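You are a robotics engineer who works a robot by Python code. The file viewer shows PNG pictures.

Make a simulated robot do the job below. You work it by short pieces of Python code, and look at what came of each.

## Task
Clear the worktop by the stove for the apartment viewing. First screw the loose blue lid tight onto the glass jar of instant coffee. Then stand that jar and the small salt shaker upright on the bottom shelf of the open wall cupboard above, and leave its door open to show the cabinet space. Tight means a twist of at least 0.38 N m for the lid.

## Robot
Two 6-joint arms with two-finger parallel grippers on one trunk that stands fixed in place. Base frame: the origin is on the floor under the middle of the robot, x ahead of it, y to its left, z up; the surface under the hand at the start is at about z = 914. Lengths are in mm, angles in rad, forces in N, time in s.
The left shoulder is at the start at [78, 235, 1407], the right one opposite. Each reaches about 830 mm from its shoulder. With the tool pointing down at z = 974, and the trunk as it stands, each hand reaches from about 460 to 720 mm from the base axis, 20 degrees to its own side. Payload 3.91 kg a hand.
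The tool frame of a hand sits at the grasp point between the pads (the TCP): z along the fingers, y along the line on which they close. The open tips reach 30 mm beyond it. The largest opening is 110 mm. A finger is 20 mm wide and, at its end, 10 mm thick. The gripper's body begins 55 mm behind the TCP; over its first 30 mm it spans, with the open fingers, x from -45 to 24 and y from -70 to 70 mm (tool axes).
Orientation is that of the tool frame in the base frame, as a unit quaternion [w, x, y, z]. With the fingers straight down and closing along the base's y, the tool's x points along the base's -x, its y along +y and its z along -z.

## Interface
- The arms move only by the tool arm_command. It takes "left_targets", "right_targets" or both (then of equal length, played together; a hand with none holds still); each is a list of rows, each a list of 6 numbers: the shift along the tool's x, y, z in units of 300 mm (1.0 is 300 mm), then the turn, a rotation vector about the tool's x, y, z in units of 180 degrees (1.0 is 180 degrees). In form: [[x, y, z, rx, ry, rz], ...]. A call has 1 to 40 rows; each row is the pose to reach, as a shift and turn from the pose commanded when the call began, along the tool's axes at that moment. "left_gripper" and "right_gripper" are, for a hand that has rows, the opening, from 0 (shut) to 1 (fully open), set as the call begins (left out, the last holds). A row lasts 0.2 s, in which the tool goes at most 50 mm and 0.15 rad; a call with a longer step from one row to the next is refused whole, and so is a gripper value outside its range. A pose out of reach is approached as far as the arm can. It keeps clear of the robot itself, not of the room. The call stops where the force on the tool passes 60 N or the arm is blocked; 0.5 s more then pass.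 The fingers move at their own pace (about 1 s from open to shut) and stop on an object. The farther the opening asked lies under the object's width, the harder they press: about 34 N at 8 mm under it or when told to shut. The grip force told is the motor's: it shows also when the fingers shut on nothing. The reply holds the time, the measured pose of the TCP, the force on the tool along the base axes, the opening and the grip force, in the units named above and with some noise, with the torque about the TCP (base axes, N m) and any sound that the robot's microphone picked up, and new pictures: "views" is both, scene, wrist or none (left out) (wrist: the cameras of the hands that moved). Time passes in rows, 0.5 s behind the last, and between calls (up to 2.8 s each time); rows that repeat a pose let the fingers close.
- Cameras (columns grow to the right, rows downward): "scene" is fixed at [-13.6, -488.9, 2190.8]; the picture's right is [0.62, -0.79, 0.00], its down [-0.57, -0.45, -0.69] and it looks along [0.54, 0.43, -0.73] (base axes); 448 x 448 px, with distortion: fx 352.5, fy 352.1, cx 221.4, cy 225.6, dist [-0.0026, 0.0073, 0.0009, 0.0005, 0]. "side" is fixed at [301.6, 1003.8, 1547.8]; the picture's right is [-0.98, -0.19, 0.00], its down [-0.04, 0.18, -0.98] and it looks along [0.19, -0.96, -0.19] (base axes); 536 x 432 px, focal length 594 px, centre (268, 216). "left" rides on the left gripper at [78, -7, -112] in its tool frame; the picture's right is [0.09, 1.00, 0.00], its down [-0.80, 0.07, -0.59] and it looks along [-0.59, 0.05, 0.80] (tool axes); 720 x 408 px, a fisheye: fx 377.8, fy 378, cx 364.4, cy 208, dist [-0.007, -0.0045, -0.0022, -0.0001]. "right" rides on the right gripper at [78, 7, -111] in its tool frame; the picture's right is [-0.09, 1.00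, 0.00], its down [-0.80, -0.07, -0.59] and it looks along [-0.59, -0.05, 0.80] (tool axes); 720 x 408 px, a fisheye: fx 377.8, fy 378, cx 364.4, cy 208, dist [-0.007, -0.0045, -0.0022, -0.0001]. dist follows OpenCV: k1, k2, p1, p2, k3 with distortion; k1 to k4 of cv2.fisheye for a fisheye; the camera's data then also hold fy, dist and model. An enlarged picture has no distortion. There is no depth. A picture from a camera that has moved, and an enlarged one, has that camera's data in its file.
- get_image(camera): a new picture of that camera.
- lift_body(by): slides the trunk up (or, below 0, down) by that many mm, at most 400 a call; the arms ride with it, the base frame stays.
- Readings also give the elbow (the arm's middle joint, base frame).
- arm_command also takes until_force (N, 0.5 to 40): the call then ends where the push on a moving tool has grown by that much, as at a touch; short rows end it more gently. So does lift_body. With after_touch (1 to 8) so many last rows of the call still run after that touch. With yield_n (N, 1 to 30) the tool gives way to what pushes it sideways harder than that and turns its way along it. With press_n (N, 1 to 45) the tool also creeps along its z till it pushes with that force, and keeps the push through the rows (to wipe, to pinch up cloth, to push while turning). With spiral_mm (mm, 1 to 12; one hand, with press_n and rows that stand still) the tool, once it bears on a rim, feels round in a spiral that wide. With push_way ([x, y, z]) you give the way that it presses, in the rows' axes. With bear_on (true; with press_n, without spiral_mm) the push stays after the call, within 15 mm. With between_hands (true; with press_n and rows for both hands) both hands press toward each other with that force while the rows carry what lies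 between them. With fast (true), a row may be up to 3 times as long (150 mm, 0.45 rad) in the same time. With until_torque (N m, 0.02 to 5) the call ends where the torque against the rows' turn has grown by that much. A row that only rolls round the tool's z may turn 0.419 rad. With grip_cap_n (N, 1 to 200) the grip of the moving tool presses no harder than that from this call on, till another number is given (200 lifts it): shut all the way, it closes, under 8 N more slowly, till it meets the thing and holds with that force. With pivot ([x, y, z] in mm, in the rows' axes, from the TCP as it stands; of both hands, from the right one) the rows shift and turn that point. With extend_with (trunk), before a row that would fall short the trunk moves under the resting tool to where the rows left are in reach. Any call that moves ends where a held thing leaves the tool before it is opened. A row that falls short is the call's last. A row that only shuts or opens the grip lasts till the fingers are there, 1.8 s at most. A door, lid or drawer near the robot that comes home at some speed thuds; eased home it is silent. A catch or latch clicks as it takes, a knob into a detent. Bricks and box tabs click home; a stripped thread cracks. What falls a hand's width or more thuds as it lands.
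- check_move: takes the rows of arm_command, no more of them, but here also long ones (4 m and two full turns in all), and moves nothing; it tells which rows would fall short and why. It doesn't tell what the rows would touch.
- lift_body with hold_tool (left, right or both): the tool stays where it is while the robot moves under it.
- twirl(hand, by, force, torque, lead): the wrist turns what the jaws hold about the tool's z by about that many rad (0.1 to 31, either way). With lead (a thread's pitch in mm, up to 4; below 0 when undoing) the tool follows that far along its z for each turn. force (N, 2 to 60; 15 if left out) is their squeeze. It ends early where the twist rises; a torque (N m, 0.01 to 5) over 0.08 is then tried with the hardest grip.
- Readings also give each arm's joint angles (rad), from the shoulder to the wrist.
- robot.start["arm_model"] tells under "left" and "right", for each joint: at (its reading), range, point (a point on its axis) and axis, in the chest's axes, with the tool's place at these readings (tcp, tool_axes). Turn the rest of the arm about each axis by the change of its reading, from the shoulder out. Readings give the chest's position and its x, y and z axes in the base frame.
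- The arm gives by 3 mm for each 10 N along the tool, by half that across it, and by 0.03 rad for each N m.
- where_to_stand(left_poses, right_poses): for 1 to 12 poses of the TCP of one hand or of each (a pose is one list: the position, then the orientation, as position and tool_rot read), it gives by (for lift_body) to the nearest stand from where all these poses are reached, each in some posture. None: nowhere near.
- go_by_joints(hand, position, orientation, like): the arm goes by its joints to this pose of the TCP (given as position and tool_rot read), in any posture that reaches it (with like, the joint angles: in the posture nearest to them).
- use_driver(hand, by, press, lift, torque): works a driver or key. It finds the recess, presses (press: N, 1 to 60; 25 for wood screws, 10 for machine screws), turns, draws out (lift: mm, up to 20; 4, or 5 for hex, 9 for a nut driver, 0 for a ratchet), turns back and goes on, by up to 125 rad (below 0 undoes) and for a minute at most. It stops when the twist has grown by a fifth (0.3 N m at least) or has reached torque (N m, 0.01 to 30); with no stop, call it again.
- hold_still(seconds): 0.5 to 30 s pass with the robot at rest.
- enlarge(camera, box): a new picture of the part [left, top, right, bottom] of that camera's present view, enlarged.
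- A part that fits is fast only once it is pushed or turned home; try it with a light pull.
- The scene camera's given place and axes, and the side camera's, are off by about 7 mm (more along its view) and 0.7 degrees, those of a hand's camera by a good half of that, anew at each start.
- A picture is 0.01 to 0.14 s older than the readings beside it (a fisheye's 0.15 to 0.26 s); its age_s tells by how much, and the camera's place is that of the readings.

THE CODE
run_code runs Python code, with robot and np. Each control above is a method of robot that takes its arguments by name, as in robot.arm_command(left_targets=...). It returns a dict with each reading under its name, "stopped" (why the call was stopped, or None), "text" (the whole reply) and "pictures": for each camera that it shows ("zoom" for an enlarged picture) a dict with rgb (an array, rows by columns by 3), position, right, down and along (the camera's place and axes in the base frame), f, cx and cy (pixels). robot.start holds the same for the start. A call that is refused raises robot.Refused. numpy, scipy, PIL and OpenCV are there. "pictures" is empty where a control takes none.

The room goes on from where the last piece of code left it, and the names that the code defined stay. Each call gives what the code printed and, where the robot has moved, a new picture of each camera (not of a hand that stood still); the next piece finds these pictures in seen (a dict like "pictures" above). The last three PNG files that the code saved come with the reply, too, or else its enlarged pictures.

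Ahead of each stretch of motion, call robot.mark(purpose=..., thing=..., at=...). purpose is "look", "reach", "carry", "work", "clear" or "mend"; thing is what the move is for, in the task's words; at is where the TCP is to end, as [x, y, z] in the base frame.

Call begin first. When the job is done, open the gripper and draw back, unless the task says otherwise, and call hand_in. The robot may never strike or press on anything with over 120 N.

Request:
begin()

```text
The code runs in /workdir/runs/start0.
clock: 0.0
left_position: [395.7, 565.0, 1527.9]
left_tool_rot: [0.0, -0.001, 1.0, 0.0]
left_contact_force: [0.6, 0.3, 0.6]
left_moment: [0.01, 0.03, 0.0]
left_finger_gap: 110.1
left_grasp_force: 0.0
left_joint angles: [-0.108, 2.395, 0.0, 1.215, 2.389, -1.724, -0.269]
left_elbow: [120.0, 472.7, 1659.8]
right_position: [639.9, -232.2, 1116.1]
right_tool_rot: [-0.001, 0.0, 1.0, -0.001]
right_contact_force: [0.1, -0.8, 0.1]
right_moment: [0.0, 0.01, -0.03]
right_finger_gap: 110.1
right_grasp_force: 0.1
right_joint angles: [0.852, 0.201, 0.0, 1.194, 0.241, -2.021, 0.147]
right_elbow: [369.1, -269.7, 1199.0]
trunk travel left (down, up): [-902.0, 38.0]
chest position: [5.1, 2.4, 1406.9]
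chest axes: [[1.0, 0.0, -0.004], [0.0, 1.0, -0.0014], [0.004, 0.0014, 1.0]]
at 0 s; pictures: scene, right, left, side
```

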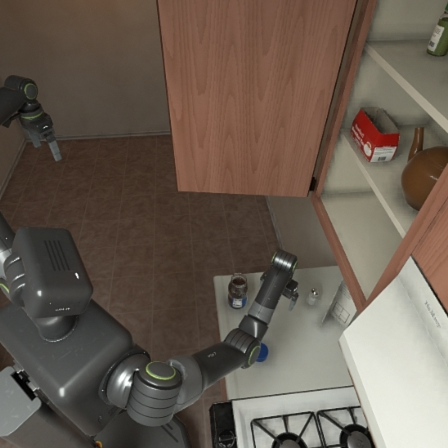

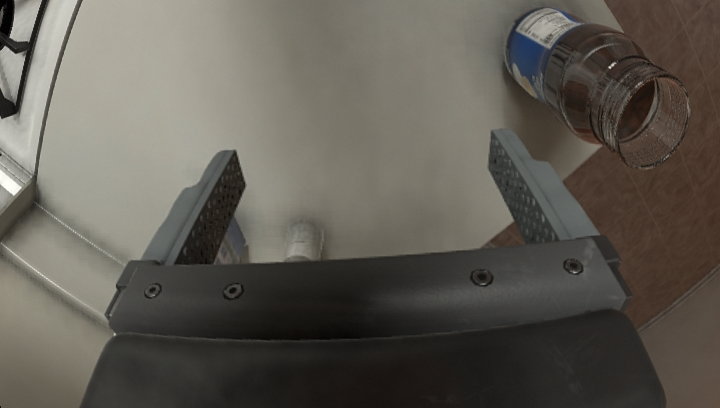

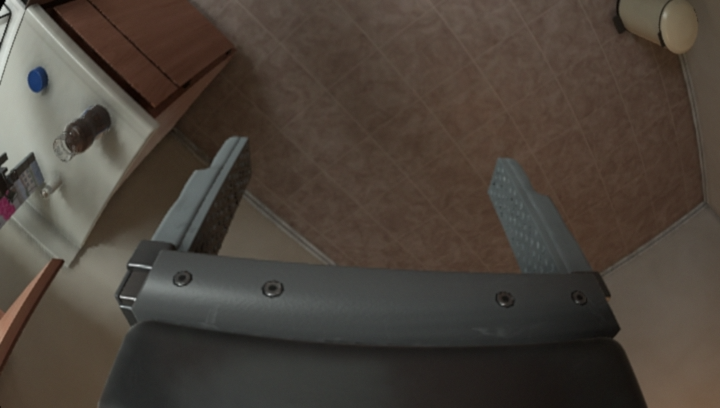

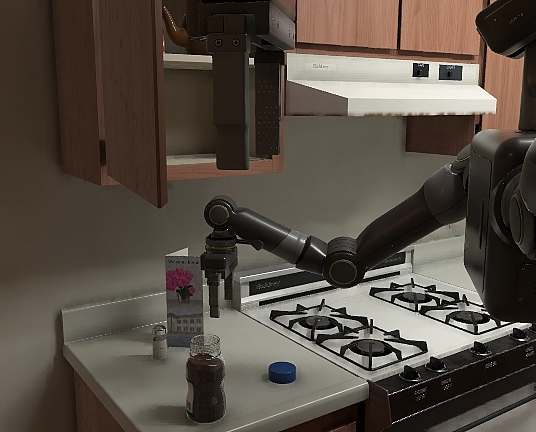

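```python
import json
from PIL import Image
s=robot.start
print(s.keys())
print(s['arm_model'])
for k,p in s['pictures'].items():
    print(k,{a:b for a,b in p.items() if a!='rgb'})
Z={}
def zoom(cam,box,name):
    r=robot.enlarge(camera=cam,box=box)
    p=r['pictures']['zoom']; Z[name]=p
    Image.fromarray(p['rgb']).save(name+'.png')
    print(name,p['rgb'].shape,{a:b for a,b in p.items() if a!='rgb'})
    return p
zoom('side',[130,300,310,432],'a')
zoom('scene',[210,250,360,400],'b')
zoom('left',[0,40,160,240],'c')
```

```text
dict_keys(['stopped', 'text', 'clock', 'left_position', 'left_tool_rot', 'left_contact_force', 'left_moment', 'left_finger_gap', 'left_grasp_force', 'left_joint angles', 'left_elbow', 'right_position', 'right_tool_rot', 'right_contact_force', 'right_moment', 'right_finger_gap', 'right_grasp_force', 'right_joint angles', 'right_elbow', 'trunk travel left (down, up)', 'chest position', 'chest axes', 'pictures', 'arm_model'])
{'left': {'at': [-0.10821, 2.39494, 0.0, 1.2144, 2.39005, -1.72526, -0.26896], 'range': [[-1.15192, 2.96706], [-0.40143, 2.56563], [0.0, 0.0], [0.03491, 2.51327], [-2.86234, 2.86234], [-2.00713, 2.00713], [-3.00197, 3.00197]], 'point': [[74.3, 163.0, 0.7], [72.5, 233.0, 0.9], [78.3, 304.3, 77.8], [111.9, 471.2, 255.1], [194.3, 508.0, 284.5], [381.9, 559.7, 316.3], [382.3, 559.8, 261.3]], 'axis': [[0.001, -0.9686, -0.2488], [0.9946, 0.0269, -0.1006], [0.0, 0.0, 0.0], [-0.088, 0.7337, -0.6737], [-0.9515, -0.2621, -0.1612], [0.2656, -0.9641, -0.0002], [-0.0072, -0.0022, 1.0]], 'slides': [False, False, False, False, False, False, False], 'tcp': [383.3, 560.1, 126.3], 'tool_axes': [[-1.0, 0.0002, -0.0072], [0.0002, 1.0, 0.0022], [0.0072, 0.0022, -1.0]]}, 'right': {'at': [0.85207, 0.20001, 0.0, 1.19363, 0.24155, -2.02196, 0.14608],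 'range': [[-1.15192, 2.96706], [-0.40143, 2.56563], [0.0, 0.0], [0.03491, 2.51327], [-2.86234, 2.86234], [-2.00713, 2.00713], [-3.00197, 3.00197]], 'point': [[74.3, -167.0, 0.3], [87.3, -235.5, 5.9], [166.5, -247.4, -62.0], [364.5, -271.5, -205.7], [456.0, -262.8, -182.1], [631.0, -237.1, -94.9], [631.3, -237.0, -149.8]], 'axis': [[-0.001, -0.9693, 0.246], [-0.6555, -0.1852, -0.7321], [0.0, 0.0, 0.0], [0.0368, -0.9761, 0.214], [0.8872, 0.1304, 0.4425], [0.1457, -0.9893, -0.0006], [0.007, 0.0017, -1.0]], 'slides': [False, False, False, False, False, False, False], 'tcp': [632.3, -236.8, -284.8], 'tool_axes': [[-1.0, -0.0002, -0.007], [-0.0002, 1.0, 0.0017], [0.007, 0.0017, -1.0]]}}
scene {'position': array([ -13.6, -488.9, 2190.8]), 'right': array([ 0.6187, -0.7856,  0.    ]), 'down': array([-0.5707, -0.4495, -0.6872]), 'along': array([ 0.5399,  0.4252, -0.7264]), 'f': 352.5, 'cx': 221.4, 'cy': 225.6, 'fy': 352.1, 'dist': array([-0.0026,  0.0073,  0.0009,  0.0005,  0.    ]), 'model': 'radial', 'age_s': 0.024}
right {'position': array([ 562.6, -226.4, 1229.7]), 'right': array([ 8.84e-02,  9.96e-01, -7.00e-04]), 'down': array([ 0.8014, -0.0708,  0.5939]), 'along': array([ 0.5916, -0.0531, -0.8046]), 'f': 377.8, 'cx': 364.4, 'cy': 208.0, 'fy': 378.0, 'dist': array([-0.007 , -0.0045, -0.0022, -0.0001]), 'model': 'fisheye', 'age_s': 0.247}
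left {'position': array([ 318. ,  558.8, 1639.9]), 'right': array([-0.0881,  0.9961, -0.0017]), 'down': array([0.8008, 0.0719, 0.5946]), 'along': array([ 0.5923,  0.0511, -0.804 ]), 'f': 377.8, 'cx': 364.4, 'cy': 208.0, 'fy': 378.0, 'dist': array([-0.007 , -0.0045, -0.0022, -0.0001]), 'model': 'fisheye', 'age_s': 0.22}
side {'position': array([ 301.6, 1003.8, 1547.8]), 'right': array([-0.982 , -0.1891,  0.    ]), 'down': array([-0.0351,  0.1821, -0.9827]), 'along': array([ 0.1858, -0.9649, -0.1854]), 'f': 593.5, 'cx': 268.0, 'cy': 216.0, 'age_s': 0.039}
a (432, 536, 3) {'position': array([ 301.6, 1003.8, 1547.8]), 'right': array([-0.982 , -0.1891,  0.    ]), 'down': array([-0.0351,  0.1821, -0.9827]), 'along': array([ 0.1858, -0.9649, -0.1854]), 'f': 1767.2, 'cx': 410.9, 'cy': -211.2, 'age_s': 0.039}
b (448, 448, 3) {'position': array([ -13.6, -488.9, 2190.8]), 'right': array([ 0.6187, -0.7856,  0.    ]), 'down': array([-0.5707, -0.4495, -0.6872]), 'along': array([ 0.5399,  0.4252, -0.7264]), 'f': 1052.4, 'cx': 34.2, 'cy': -72.8, 'age_s': 0.024}
c (720, 720, 3) {'position': array([ 318. ,  558.8, 1639.9]), 'right': array([-0.0881,  0.9961, -0.0017]), 'down': array([0.8008, 0.0719, 0.5946]), 'along': array([ 0.5923,  0.0511, -0.804 ]), 'f': 654.1, 'cx': 1115.2, 'cy': 574.2, 'age_s': 0.22}
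at 0 s; pictures: a.png, b.png, c.png
```

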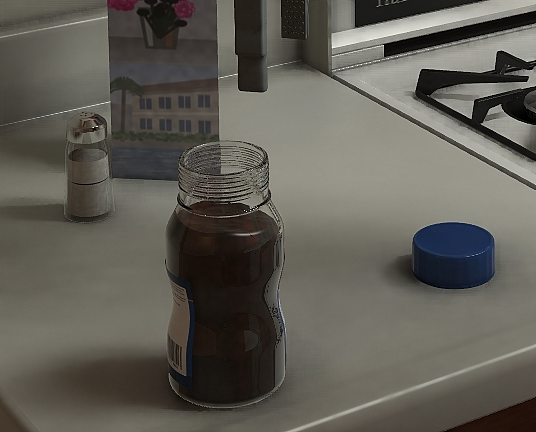

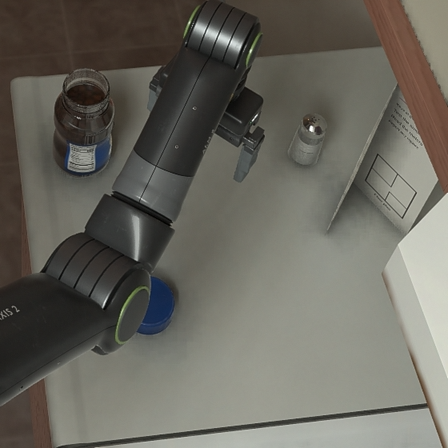

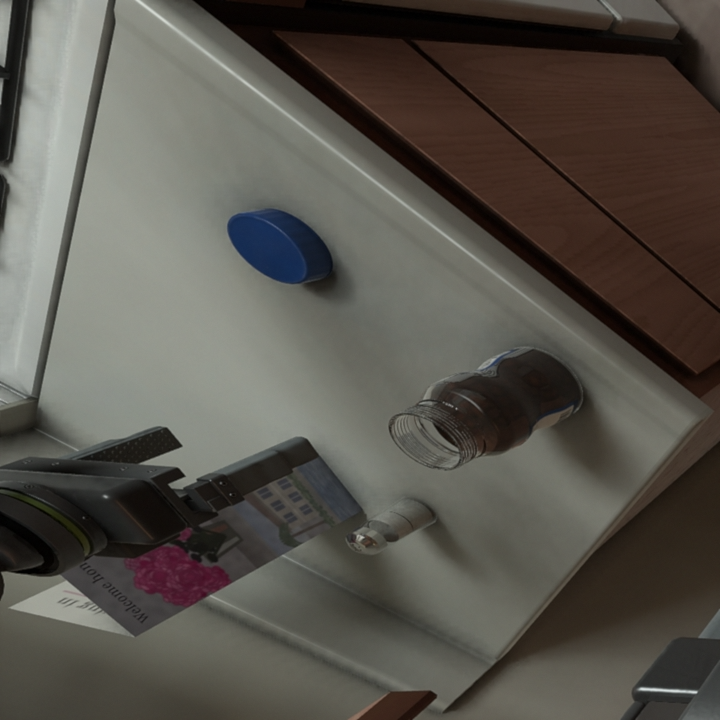

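```python
zoom('side',[40,0,330,230],'d')
zoom('scene',[270,110,448,350],'e')
zoom('right',[480,0,720,200],'f')
```

```text
d (432, 536, 3) {'position': array([ 301.6, 1003.8, 1547.8]), 'right': array([-0.982 , -0.1891,  0.    ]), 'down': array([-0.0351,  0.1821, -0.9827]), 'along': array([ 0.1858, -0.9649, -0.1854]), 'f': 1096.9, 'cx': 421.4, 'cy': 399.2, 'age_s': 0.039}
e (448, 448, 3) {'position': array([ -13.6, -488.9, 2190.8]), 'right': array([ 0.6187, -0.7856,  0.    ]), 'down': array([-0.5707, -0.4495, -0.6872]), 'along': array([ 0.5399,  0.4252, -0.7264]), 'f': 657.2, 'cx': 21.3, 'cy': 216.0, 'age_s': 0.024}
f (720, 720, 3) {'position': array([ 562.6, -226.4, 1229.7]), 'right': array([ 8.84e-02,  9.96e-01, -7.00e-04]), 'down': array([ 0.8014, -0.0708,  0.5939]), 'along': array([ 0.5916, -0.0531, -0.8046]), 'f': 502.3, 'cx': -159.1, 'cy': 622.4, 'age_s': 0.247}
at 0 s; pictures: d.png, e.png, f.png
```

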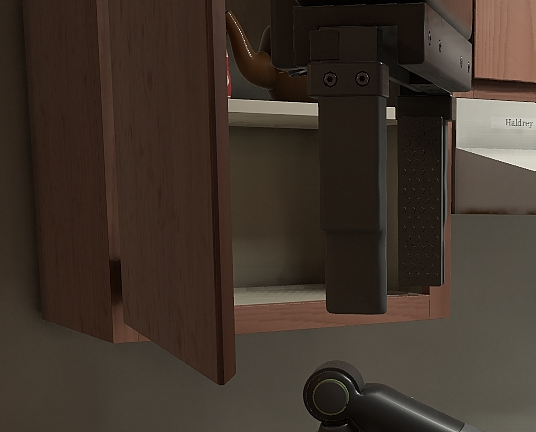

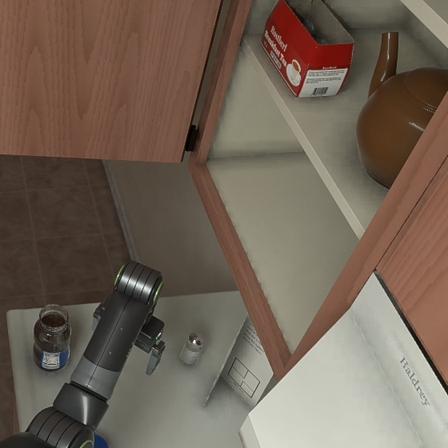

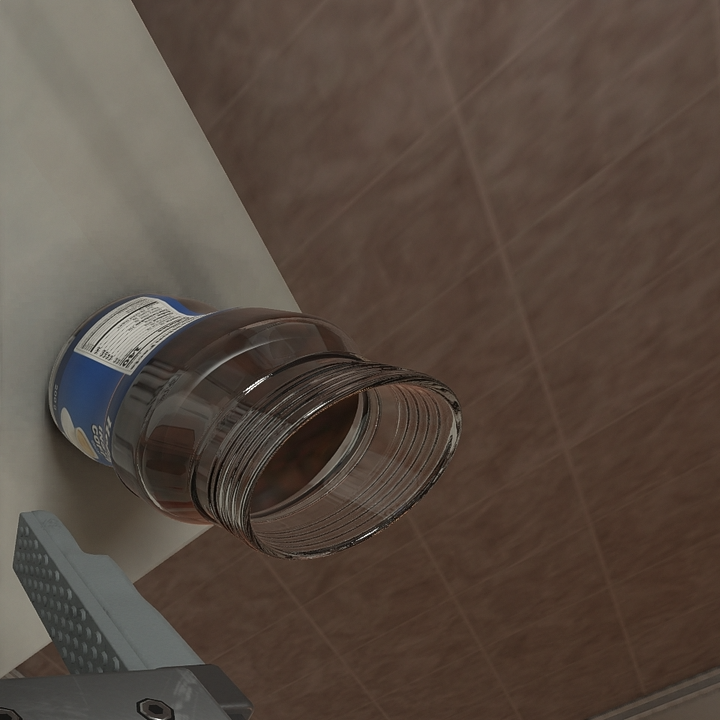

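```python
import cv2
from scipy.spatial.transform import Rotation as Rot, Slerp
np.set_printoptions(precision=3,suppress=True,linewidth=160)
def ray(p,u,v):
    fy=p.get('fy',p['f'])
    K=np.array([[p['f'],0,p['cx']],[0,fy,p['cy']],[0,0,1.]])
    pt=np.array([[[u,v]]],float)
    m=p.get('model')
    if m=='fisheye': x,y=cv2.fisheye.undistortPoints(pt,K,np.array(p['dist'],float))[0,0]
    elif m=='radial': x,y=cv2.undistortPoints(pt,K,np.array(p['dist'],float))[0,0]
    else: x,y=(u-p['cx'])/p['f'],(v-p['cy'])/fy
    d=x*np.array(p['right'])+y*np.array(p['down'])+np.array(p['along'])
    return np.array(p['position'],float),d/np.linalg.norm(d)
def proj(p,P):
    P=np.atleast_2d(np.array(P,float))-p['position']
    c=np.stack([P@p['right'],P@p['down'],P@p['along']],1)
    fy=p.get('fy',p['f'])
    K=np.array([[p['f'],0,p['cx']],[0,fy,p['cy']],[0,0,1.]])
    m=p.get('model')
    if m=='fisheye':
        r=np.hypot(c[:,0],c[:,1]); th=np.arctan2(r,c[:,2]); k=p['dist']
        td=th*(1+k[0]*th**2+k[1]*th**4+k[2]*th**6+k[3]*th**8)
        return np.stack([p['cx']+p['f']*td*c[:,0]/r,p['cy']+fy*td*c[:,1]/r],1)
    if m=='radial': return cv2.projectPoints(c,np.zeros(3),np.zeros(3),K,np.array(p['dist'],float))[0][:,0]
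    return np.stack([p['cx']+p['f']*c[:,0]/c[:,2],p['cy']+fy*c[:,1]/c[:,2]],1)
def onz(p,u,v,z):
    o,d=ray(p,u,v); return o+d*(z-o[2])/d[2]
def tri(*obs):
    A=np.zeros((3,3));b=np.zeros(3);R=[]
    for p,u,v in obs:
        o,d=ray(p,u,v);M=np.eye(3)-np.outer(d,d);A+=M;b+=M@o;R.append((o,M))
    X=np.linalg.solve(A,b)
    return X,[round(float(np.linalg.norm(M@(X-o))),1) for o,M in R]
a,b,c,d,e,f=[Z[k] for k in 'abcdef']
print('jar mouth',tri((a,224,158),(b,86,87),(c,424,441),(f,352,463)))
print('jar mouth hand cams',tri((c,424,441),(f,352,463)))
print('lid top',tri((a,453.5,239),(c,266,248)))
print('shaker top',tri((a,86.5,117),(b,314,122),(c,357,543)))
print('shaker base',onz(a,89,211,914),onz(b,305,153,914),onz(c,423,512,914))
print('jar base',onz(a,227,378,914),onz(b,84,154,914),onz(c,548,385,914))
print('lid base',onz(a,453,271,914),onz(c,293,243,914))
print('counter corner front-left',onz(b,12,79,914),onz(c,712,410,914))
print('counter front (stove)',onz(b,52,446,914),onz(c,118,-5,914))
print('counter left back',onz(c,497,660,914),onz(b,380,47,914))
print('card bottom',onz(b,329,232,914),onz(b,356,181,914),onz(b,406,237,914),onz(c,367,514,914),onz(a,113,178,914))
sc=s['pictures']['scene'];sd=s['pictures']['side'];lf=s['pictures']['left']
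print('door outer bottom corner',tri((d,223,385),(sc,178,191),(c,432,692)))
print('frame bottom left inner',tri((e,207,163),(d,125,311)))
print('frame bottom right inner',tri((e,291,353),(d,430,295)))
for z in (1370,1390,1400,1410):
    print(z,onz(e,207,163,z),onz(e,291,353,z),onz(d,430,295,z),onz(d,235,306,z))
```

```text
jar mouth (array([ 634.242,  -66.22 , 1078.052]), [8.2, 3.4, 5.5, 8.3])
jar mouth hand cams (array([ 635.653,  -66.539, 1070.108]), [4.1, 4.1])
lid top (array([ 505.194, -221.018,  969.66 ]), [0.3, 0.3])
shaker top (array([ 824.01 , -301.144, 1003.494]), [8.3, 4.5, 7.0])
shaker base [ 839.031 -334.089  914.   ] [ 828.967 -303.908  914.   ] [ 833.113 -294.838  914.   ]
jar base [642.919 -88.903 914.   ] [637.851 -63.803 914.   ] [643.56  -62.031 914.   ]
lid base [ 515.17  -281.458  914.   ] [ 513.84  -255.597  914.   ]
counter corner front-left [673.935  94.089 914.   ] [657.678 115.915 914.   ]
counter front (stove) [ 308.879 -260.763  914.   ] [ 327.572 -278.198  914.   ]
counter left back [1100.226 -323.925  914.   ] [1062.627 -304.992  914.   ]
card bottom [ 742.36  -385.492  914.   ] [ 832.879 -379.302  914.   ] [ 798.211 -467.816  914.   ] [ 842.759 -368.861  914.   ] [ 843.572 -404.602  914.   ]
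door outer bottom corner (array([ 617.018,  200.894, 1392.624]), [6.7, 3.0, 6.3])
frame bottom left inner (array([ 887.911, -204.998, 1404.35 ]), [6.7, 6.7])
frame bottom right inner (array([ 581.14 , -481.415, 1413.027]), [7.0, 7.0])
1370 [ 917.008 -195.961 1370.   ] [ 623.323 -480.307 1370.   ] [ 652.059 -896.271 1370.   ] [ 922.148 -650.679 1370.   ]
1390 [ 894.332 -203.099 1390.   ] [ 607.803 -480.516 1390.   ] [ 612.637 -682.539 1390.   ] [ 852.345 -464.574 1390.   ]
1400 [ 882.995 -206.668 1400.   ] [ 600.043 -480.621 1400.   ] [ 592.926 -575.674 1400.   ] [ 817.443 -371.521 1400.   ]
1410 [ 871.657 -210.237 1410.   ] [ 592.284 -480.726 1410.   ] [ 573.215 -468.808 1410.   ] [ 782.542 -278.468 1410.   ]
at 0 s; pictures: none, as the robot has not moved
```

```python
def big(name,k=2):
    im=Image.fromarray(Z[name]['rgb']); 
    arr=np.array(im.resize((im.width*k,im.height*k),Image.BICUBIC)).astype(float)
    arr=255*(arr/255)**0.65
    Image.fromarray(arr.astype(np.uint8)).save(name+'.png')
zoom('side',[150,190,318,326],'g');big('g')
zoom('scene',[250,240,330,320],'h');big('h')
zoom('side',[130,0,354,180],'i');big('i')
```

```text
g (432, 536, 3) {'position': array([ 301.6, 1003.8, 1547.8]), 'right': array([-0.982, -0.189,  0.   ]), 'down': array([-0.035,  0.182, -0.983]), 'along': array([ 0.186, -0.965, -0.185]), 'f': 1885.1, 'cx': 376.0, 'cy': 82.6, 'age_s': 0.039}
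h (448, 448, 3) {'position': array([ -13.6, -488.9, 2190.8]), 'right': array([ 0.619, -0.786,  0.   ]), 'down': array([-0.571, -0.45 , -0.687]), 'along': array([ 0.54 ,  0.425, -0.726]), 'f': 1971.6, 'cx': -159.6, 'cy': -80.6, 'age_s': 0.024}
i (432, 536, 3) {'position': array([ 301.6, 1003.8, 1547.8]), 'right': array([-0.982, -0.189,  0.   ]), 'down': array([-0.035,  0.182, -0.983]), 'along': array([ 0.186, -0.965, -0.185]), 'f': 1420.1, 'cx': 330.2, 'cy': 516.9, 'age_s': 0.039}
at 0 s; pictures: g.png, h.png, i.png
```

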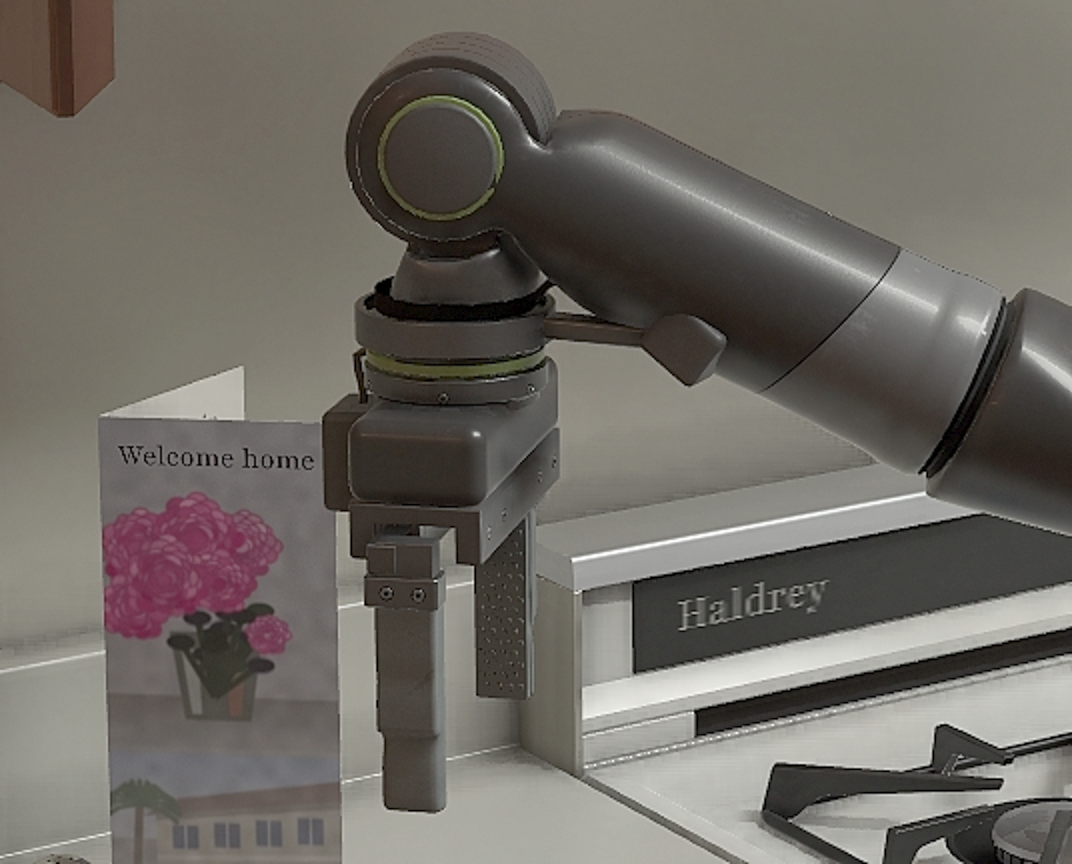

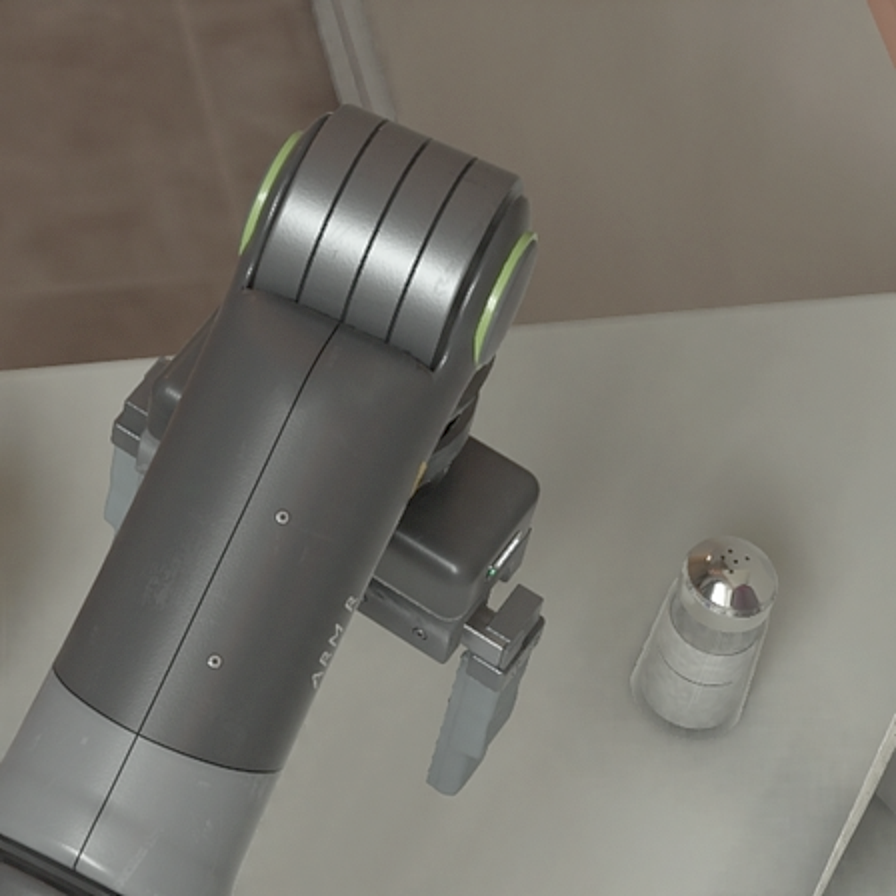

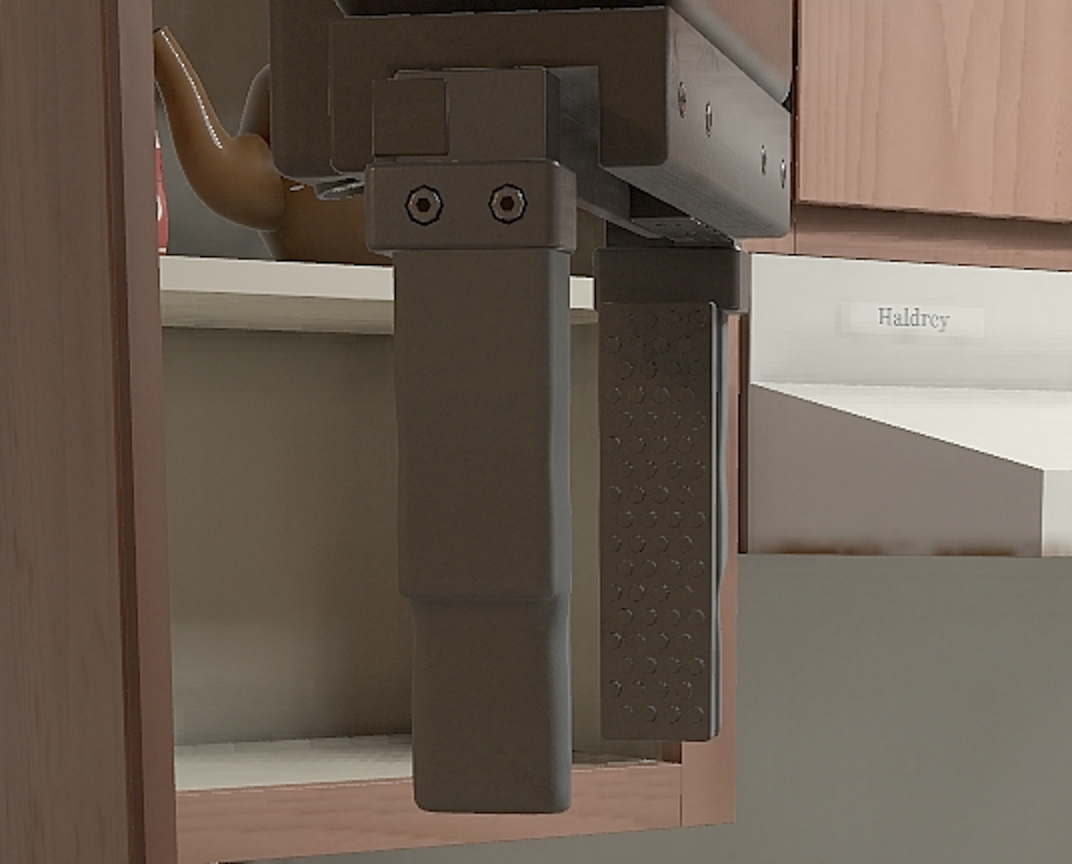

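```python
rt=s['pictures']['right']
def pose(r,h):
    q=r[h+'_tool_rot']; return np.array(r[h+'_position'],float),Rot.from_quat([q[1],q[2],q[3],q[0]]).as_matrix()
def mont(names,out,k=1,g=0.6):
    ims=[(255*(Z[n]['rgb']/255.)**g).astype(np.uint8) for n in names]
    H=max(i.shape[0] for i in ims)
    Image.fromarray(np.hstack([np.pad(i,((0,H-i.shape[0]),(0,0),(0,0))) for i in ims])).save(out)
zoom('right',[180,110,300,230],'r1');zoom('right',[440,100,560,220],'r2')
zoom('left',[180,100,300,220],'l1');zoom('left',[440,120,560,240],'l2')
for h,ns in (('right',('r1','r2')),('left',('l1','l2'))):
    P,R=pose(s,h)
    for n,sy in zip(ns,(-1,1)):
        print(n,proj(Z[n],[P+R@[10,55*sy,30],P+R@[-10,55*sy,30]]))
zoom('left',[0,120,100,230],'c2')
mont(['r1','r2'],'m1.png');mont(['l1','l2'],'m2.png');mont(['c2'],'m3.png')
```

```text
r1 (720, 720, 3) {'position': array([ 562.6, -226.4, 1229.7]), 'right': array([ 0.088,  0.996, -0.001]), 'down': array([ 0.801, -0.071,  0.594]), 'along': array([ 0.592, -0.053, -0.805]), 'f': 1925.4, 'cx': 1051.9, 'cy': 578.3, 'age_s': 0.247}
r2 (720, 720, 3) {'position': array([ 562.6, -226.4, 1229.7]), 'right': array([ 0.088,  0.996, -0.001]), 'down': array([ 0.801, -0.071,  0.594]), 'along': array([ 0.592, -0.053, -0.805]), 'f': 1858.8, 'cx': -377.1, 'cy': 630.2, 'age_s': 0.247}
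l1 (720, 720, 3) {'position': array([ 318. ,  558.8, 1639.9]), 'right': array([-0.088,  0.996, -0.002]), 'down': array([0.801, 0.072, 0.595]), 'along': array([ 0.592,  0.051, -0.804]), 'f': 1907.2, 'cx': 1047.9, 'cy': 633.8, 'age_s': 0.22}
l2 (720, 720, 3) {'position': array([ 318. ,  558.8, 1639.9]), 'right': array([-0.088,  0.996, -0.002]), 'down': array([0.801, 0.072, 0.595]), 'along': array([ 0.592,  0.051, -0.804]), 'f': 1893.8, 'cx': -385.1, 'cy': 519.3, 'age_s': 0.22}
r1 [[388.757 250.062]
 [454.94  453.859]]
r2 [[291.9   205.226]
 [263.653 416.53 ]]
l1 [[365.067 211.24 ]
 [394.426 428.472]]
l2 [[279.695 207.435]
 [213.859 408.595]]
c2 (720, 720, 3) {'position': array([ 318. ,  558.8, 1639.9]), 'right': array([-0.088,  0.996, -0.002]), 'down': array([0.801, 0.072, 0.595]), 'along': array([ 0.592,  0.051, -0.804]), 'f': 1049.2, 'cx': 1610.5, 'cy': 507.3, 'age_s': 0.22}
at 0 s; pictures: m1.png, m2.png, m3.png
```

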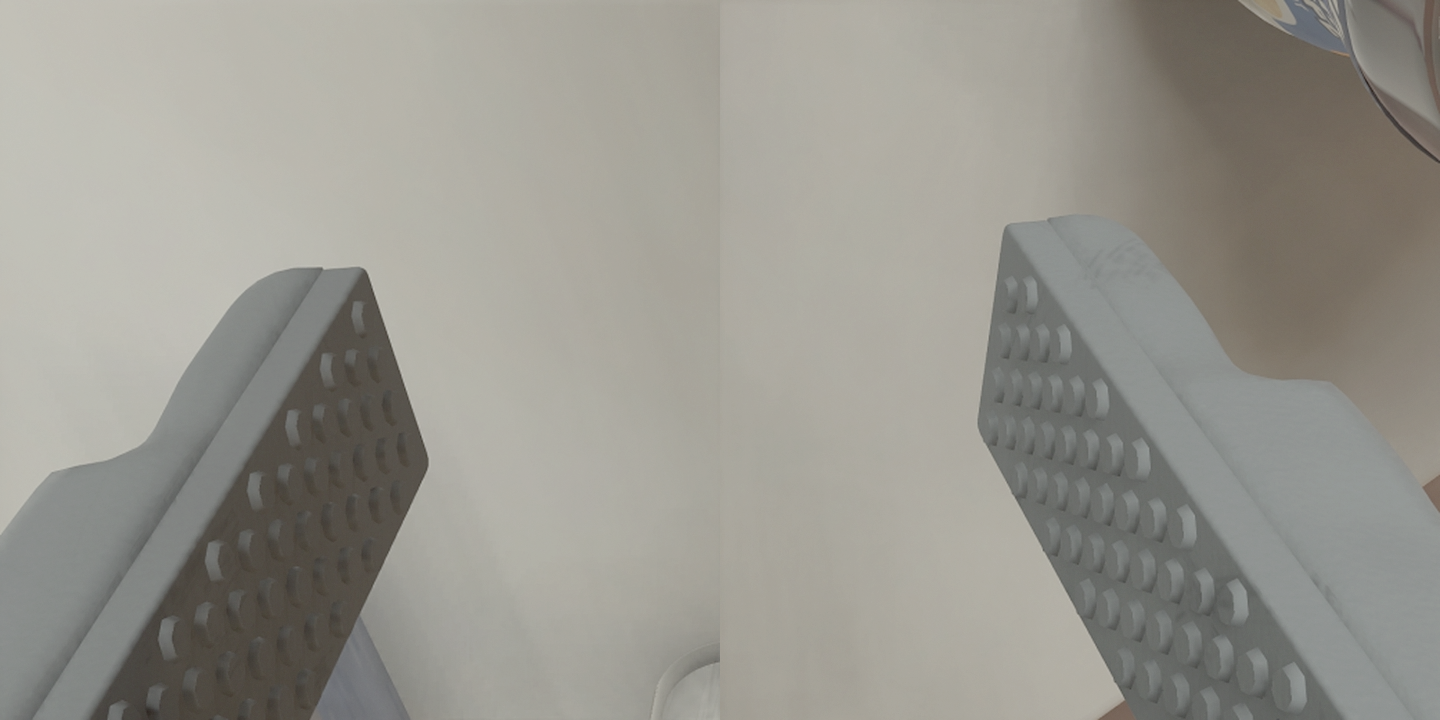

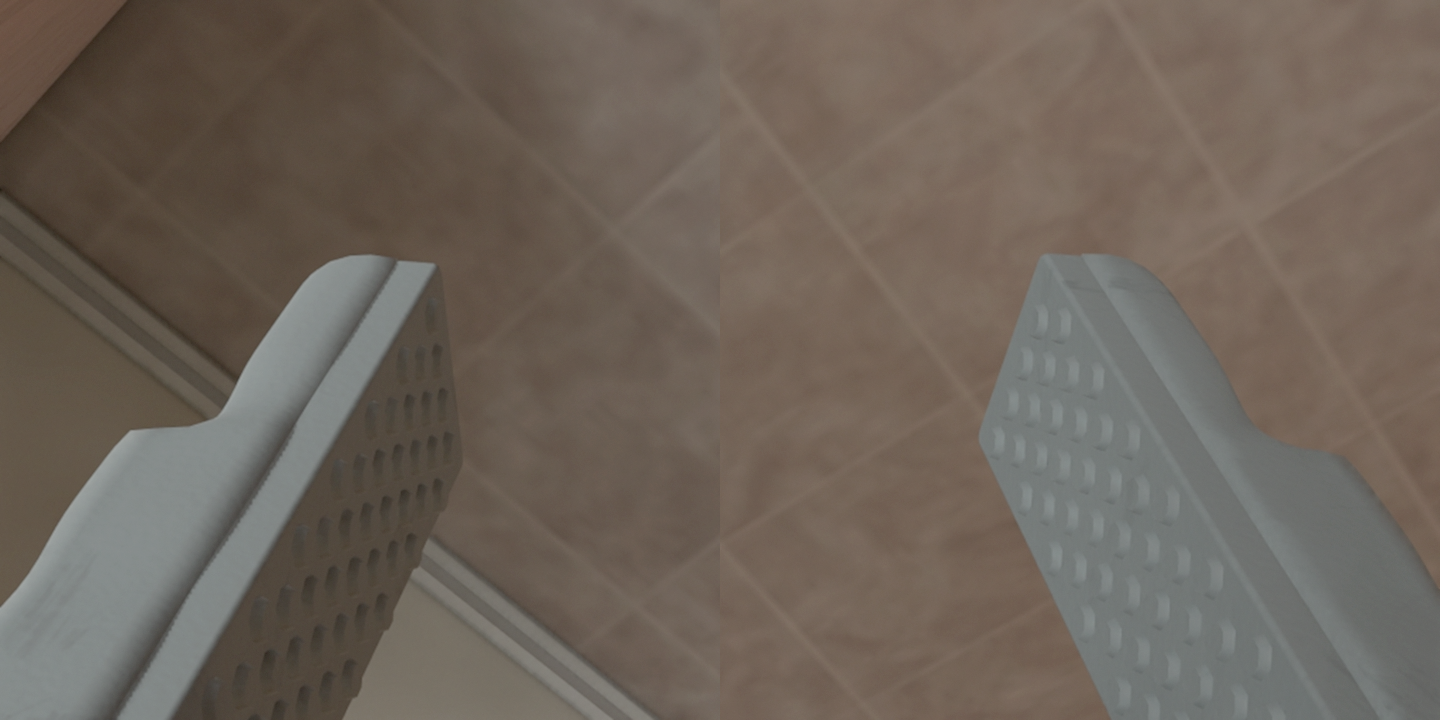

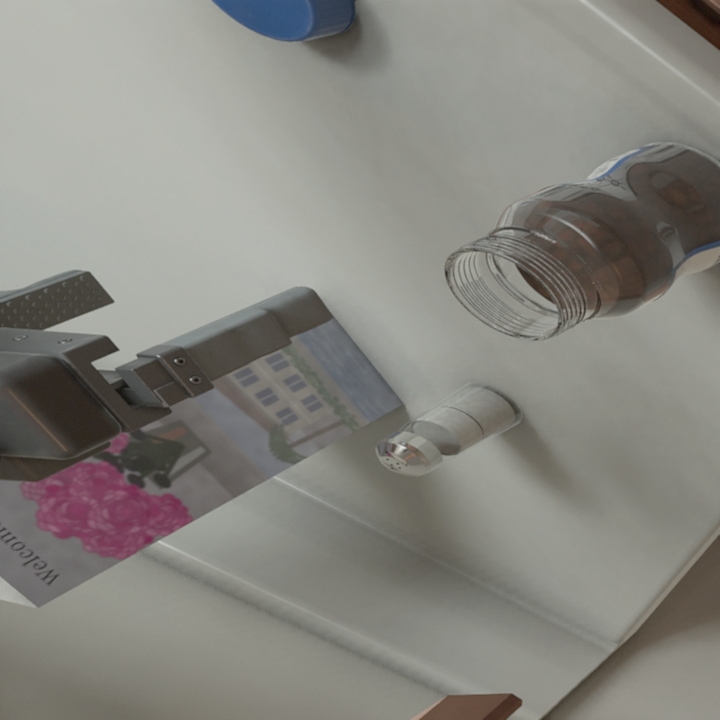

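```python
from scipy.optimize import least_squares
CAMS=['scene','side','left','right']
COR={k:np.zeros(6) for k in CAMS}
def fix(p,cam,cor=None):
    c=COR[cam] if cor is None else cor
    M=np.stack([p['right'],p['down'],p['along']],1)
    M2=M@Rot.from_rotvec(c[3:]).as_matrix()
    q=dict(p);q['position']=p['position']+M@c[:3];q['right'],q['down'],q['along']=M2.T
    return q
PR,RR=pose(s,'right');PL,RL=pose(s,'left')
g_,h_,i_,c2=Z['g'],Z['h'],Z['i'],Z['c2']
KN=[('side',g_,411/2,811/2,PR+RR@[0,65,30],1),('side',g_,502/2,697/2,PR+RR@[0,-55,30],1),
('side',i_,488/2,812/2,PL+RL@[0,65,30],1),('side',i_,656/2,741/2,PL+RL@[0,-55,30],1),
('scene',h_,428/2,783/2,PR+RR@[10,-55,30],1),
('left',c2,114,301,PR+RR@[-10,-55,30],1),('left',c2,90,272,PR+RR@[10,-55,30],1),
('right',Z['r1'],365,266,PR+RR@[10,-55.5,30],.4),('right',Z['r1'],430,464,PR+RR@[-10,-55.5,30],.4),
('right',Z['r2'],284,224,PR+RR@[10,55.5,30],.4),('right',Z['r2'],257,429,PR+RR@[-10,55.5,30],.4),
('left',Z['l1'],439,263,PL+RL@[10,-55.5,30],.4),('left',Z['l1'],463,468,PL+RL@[-10,-55.5,30],.4),
('left',Z['l2'],322,254,PL+RL@[10,55.5,30],.4),('left',Z['l2'],258,440,PL+RL@[-10,55.5,30],.4)]
PT={'shtop':[('side',a,86.5,116),('scene',h_,733/2,560/2),('left',c2,393,461)],
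'cardtop1':[('side',g_,100/2,417/2),('left',c,135,636)],
'cardtop2':[('side',g_,244/2,366/2),('left',c,10,607)],
'cardbot':[('side',a,113,178),('left',c,367,514)],
'door':[('side',g_,57/2,116/2),('left',c2,522,702)],
'mouth':[('side',a,224,158),('scene',b,86,87),('left',c2,502,295)]}
PZ={'cardbot':914}
CI={'mouth':[('side',a,[(180,160),(224,141),(268,156),(224,175)]),
 ('right',f,[(463,425),(440,381),(400,369),(412,509),(350,548),(300,560),(262,547),(249,515)]),
 ('left',c2,[(445,268),(462,250),(500,260),(559,323),(535,340),(480,319)])],
'lidtop':[('side',a,[(413,239),(454,222.5),(494,240),(453,256)]),('left',c,[(227,228),(243,213),(275,222),(305,269),(290,284),(250,268)])]}
def circ_res(p,uv,C,r):
    t=np.linspace(0,2*np.pi,361)
    X=np.stack([C[0]+r*np.cos(t),C[1]+r*np.sin(t),C[2]+0*t],1)-p['position']
    D=np.linalg.norm(X,axis=1).mean();X/=np.linalg.norm(X,axis=1)[:,None]
    out=[]
    for u,v in uv:
        o,dd=ray(p,u,v);k=np.argmax(X[:-1]@dd)
        n=np.cross(X[k-1 if k else -2],X[k+1]);n/=np.linalg.norm(n);out.append(D*(n@dd))
    return np.array(out)
INIT={'mouth':[636,-66,1072,27],'lidtop':[513,-255,939,31]}
def ba():
    pn=[k for k in PT if k not in CI];cn=list(CI)
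    x0=np.concatenate([COR[k] for k in CAMS]+[tri(*[(fix(p,cm),u,v) for cm,p,u,v in PT[k]])[0] for k in pn]+[INIT[k] for k in cn])
    def un(x):
        co={k:x[6*j:6*j+6] for j,k in enumerate(CAMS)}
        P={k:x[24+3*j:27+3*j] for j,k in enumerate(pn)};o=24+3*len(pn)
        P.update({k:x[o+4*j:o+4*j+4] for j,k in enumerate(cn)});return co,P
    def res(x,v_=False):
        co,P=un(x);r=[]
        for k in CAMS:
            sg=np.array([5,5,9,.009,.009,.009])*(1 if k in('scene','side') else .6);r+=list(co[k]/sg)
        for cm,p,u,v,X,sg in KN:
            o,dd=ray(fix(p,cm,co[cm]),u,v);e_=np.cross(dd,X-o);r+=list(e_/sg)
            if v_:print('kn',cm,round(np.linalg.norm(e_),1),end='; ')
        for k in PT:
            for cm,p,u,v in PT[k]:
                o,dd=ray(fix(p,cm,co[cm]),u,v);e_=np.cross(dd,P[k][:3]-o);r+=list(e_/1.)
                if v_:print(k,cm,round(np.linalg.norm(e_),1),end='; ')
        for k in PZ:r.append((P[k][2]-PZ[k])/1.5)
        for k in CI:
            for cm,p,uv in CI[k]:
                e_=circ_res(fix(p,cm,co[cm]),uv,P[k][:3],P[k][3]);r+=list(e_/1.)
                if v_:print('\n',k,cm,e_.round(1),end='')
        return np.array(r)
    xs=np.ones(len(x0))
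    for j in range(4):xs[6*j+3:6*j+6]=.002
    so=least_squares(res,x0,x_scale=xs,loss='soft_l1',f_scale=2)
    res(so.x,True);co,P=un(so.x);COR.update(co)
    sd_=un(np.sqrt(np.diag(np.linalg.inv(so.jac.T@so.jac))))
    print()
    for k in co:print(k,co[k])
    for k in P:print(k,P[k].round(1),sd_[1][k].round(1))
    return P
P=ba()
```

```text
kn side 0.5; kn side 0.3; kn side 0.5; kn side 0.4; kn scene 0.8; kn left 1.0; kn left 1.1; kn right 0.2; kn right 0.3; kn right 0.4; kn right 0.1; kn left 0.2; kn left 0.1; kn left 0.3; kn left 0.3; shtop side 0.9; shtop scene 0.3; shtop left 1.3; cardtop1 side 0.2; cardtop1 left 0.2; cardtop2 side 0.0; cardtop2 left 0.0; cardbot side 2.9; cardbot left 2.7; door side 0.1; door left 0.1; mouth side 0.5; mouth scene 0.5; mouth left 0.7; 
 mouth side [ 0.6 -0.1  0.4  0.3]
 mouth right [-0.3 -0.2  1.7 -0.1  0.2  0.7  0.1 -0.4]
 mouth left [-0.1  0.  -2.6 -0.4 -0.1 -0.8]
 lidtop side [ 0.3 -0.8 -0.5 -0.8]
 lidtop left [-0.8  0.1  3.1 -1.1 -0.   1.6]
scene [ 1.387  0.255  6.    -0.006  0.003 -0.003]
side [ 1.04   6.164  2.569 -0.003  0.002 -0.002]
left [-4.313 -2.403 -4.677  0.003 -0.003  0.002]
right [ 1.287 -1.174  0.536  0.001  0.001 -0.001]
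shtop [ 822.7 -310.7  998.4] [1.2 1.5 1.4]
cardtop1 [ 826.7 -377.  1160.3] [3.5 7.3 3.1]
cardtop2 [ 795.9 -464.1 1161.6] [3.6 8.3 3.3]
cardbot [ 831.3 -379.1  914.7] [1.9 3.  1.5]
door [ 615.   199.6 1390. ] [1.9 3.  1.5]
mouth [ 631.9  -72.1 1075.4   28.9] [0.6 0.7 0.7 0.3]
lidtop [ 507.7 -269.8  937.    31.7] [1.3 5.  3.5 0.5]
at 0 s; pictures: none, as the robot has not moved
```

```python
zoom('side',[145,328,269,428],'j');big('j')
zoom('scene',[300,170,400,320],'k');big('k')
zoom('side',[150,300,320,400],'tmp')
zoom('side',[237,336,327,408],'l');big('l')
```

```text
j (432, 536, 3) {'position': array([ 301.6, 1003.8, 1547.8]), 'right': array([-0.982, -0.189,  0.   ]), 'down': array([-0.035,  0.182, -0.983]), 'along': array([ 0.186, -0.965, -0.185]), 'f': 2563.7, 'cx': 531.5, 'cy': -483.8, 'age_s': 0.039}
k (448, 448, 3) {'position': array([ -13.6, -488.9, 2190.8]), 'right': array([ 0.619, -0.786,  0.   ]), 'down': array([-0.571, -0.45 , -0.687]), 'along': array([ 0.54 ,  0.425, -0.726]), 'f': 1051.8, 'cx': -159.6, 'cy': 166.2, 'age_s': 0.024}
tmp (432, 536, 3) {'position': array([ 301.6, 1003.8, 1547.8]), 'right': array([-0.982, -0.189,  0.   ]), 'down': array([-0.035,  0.182, -0.983]), 'along': array([ 0.186, -0.965, -0.185]), 'f': 1871.1, 'cx': 372.0, 'cy': -206.5, 'age_s': 0.039}
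l (432, 536, 3) {'position': array([ 301.6, 1003.8, 1547.8]), 'right': array([-0.982, -0.189,  0.   ]), 'down': array([-0.035,  0.182, -0.983]), 'along': array([ 0.186, -0.965, -0.185]), 'f': 3534.4, 'cx': 184.6, 'cy': -713.1, 'age_s': 0.039}
at 0 s; pictures: k.png, tmp.png, l.png
```

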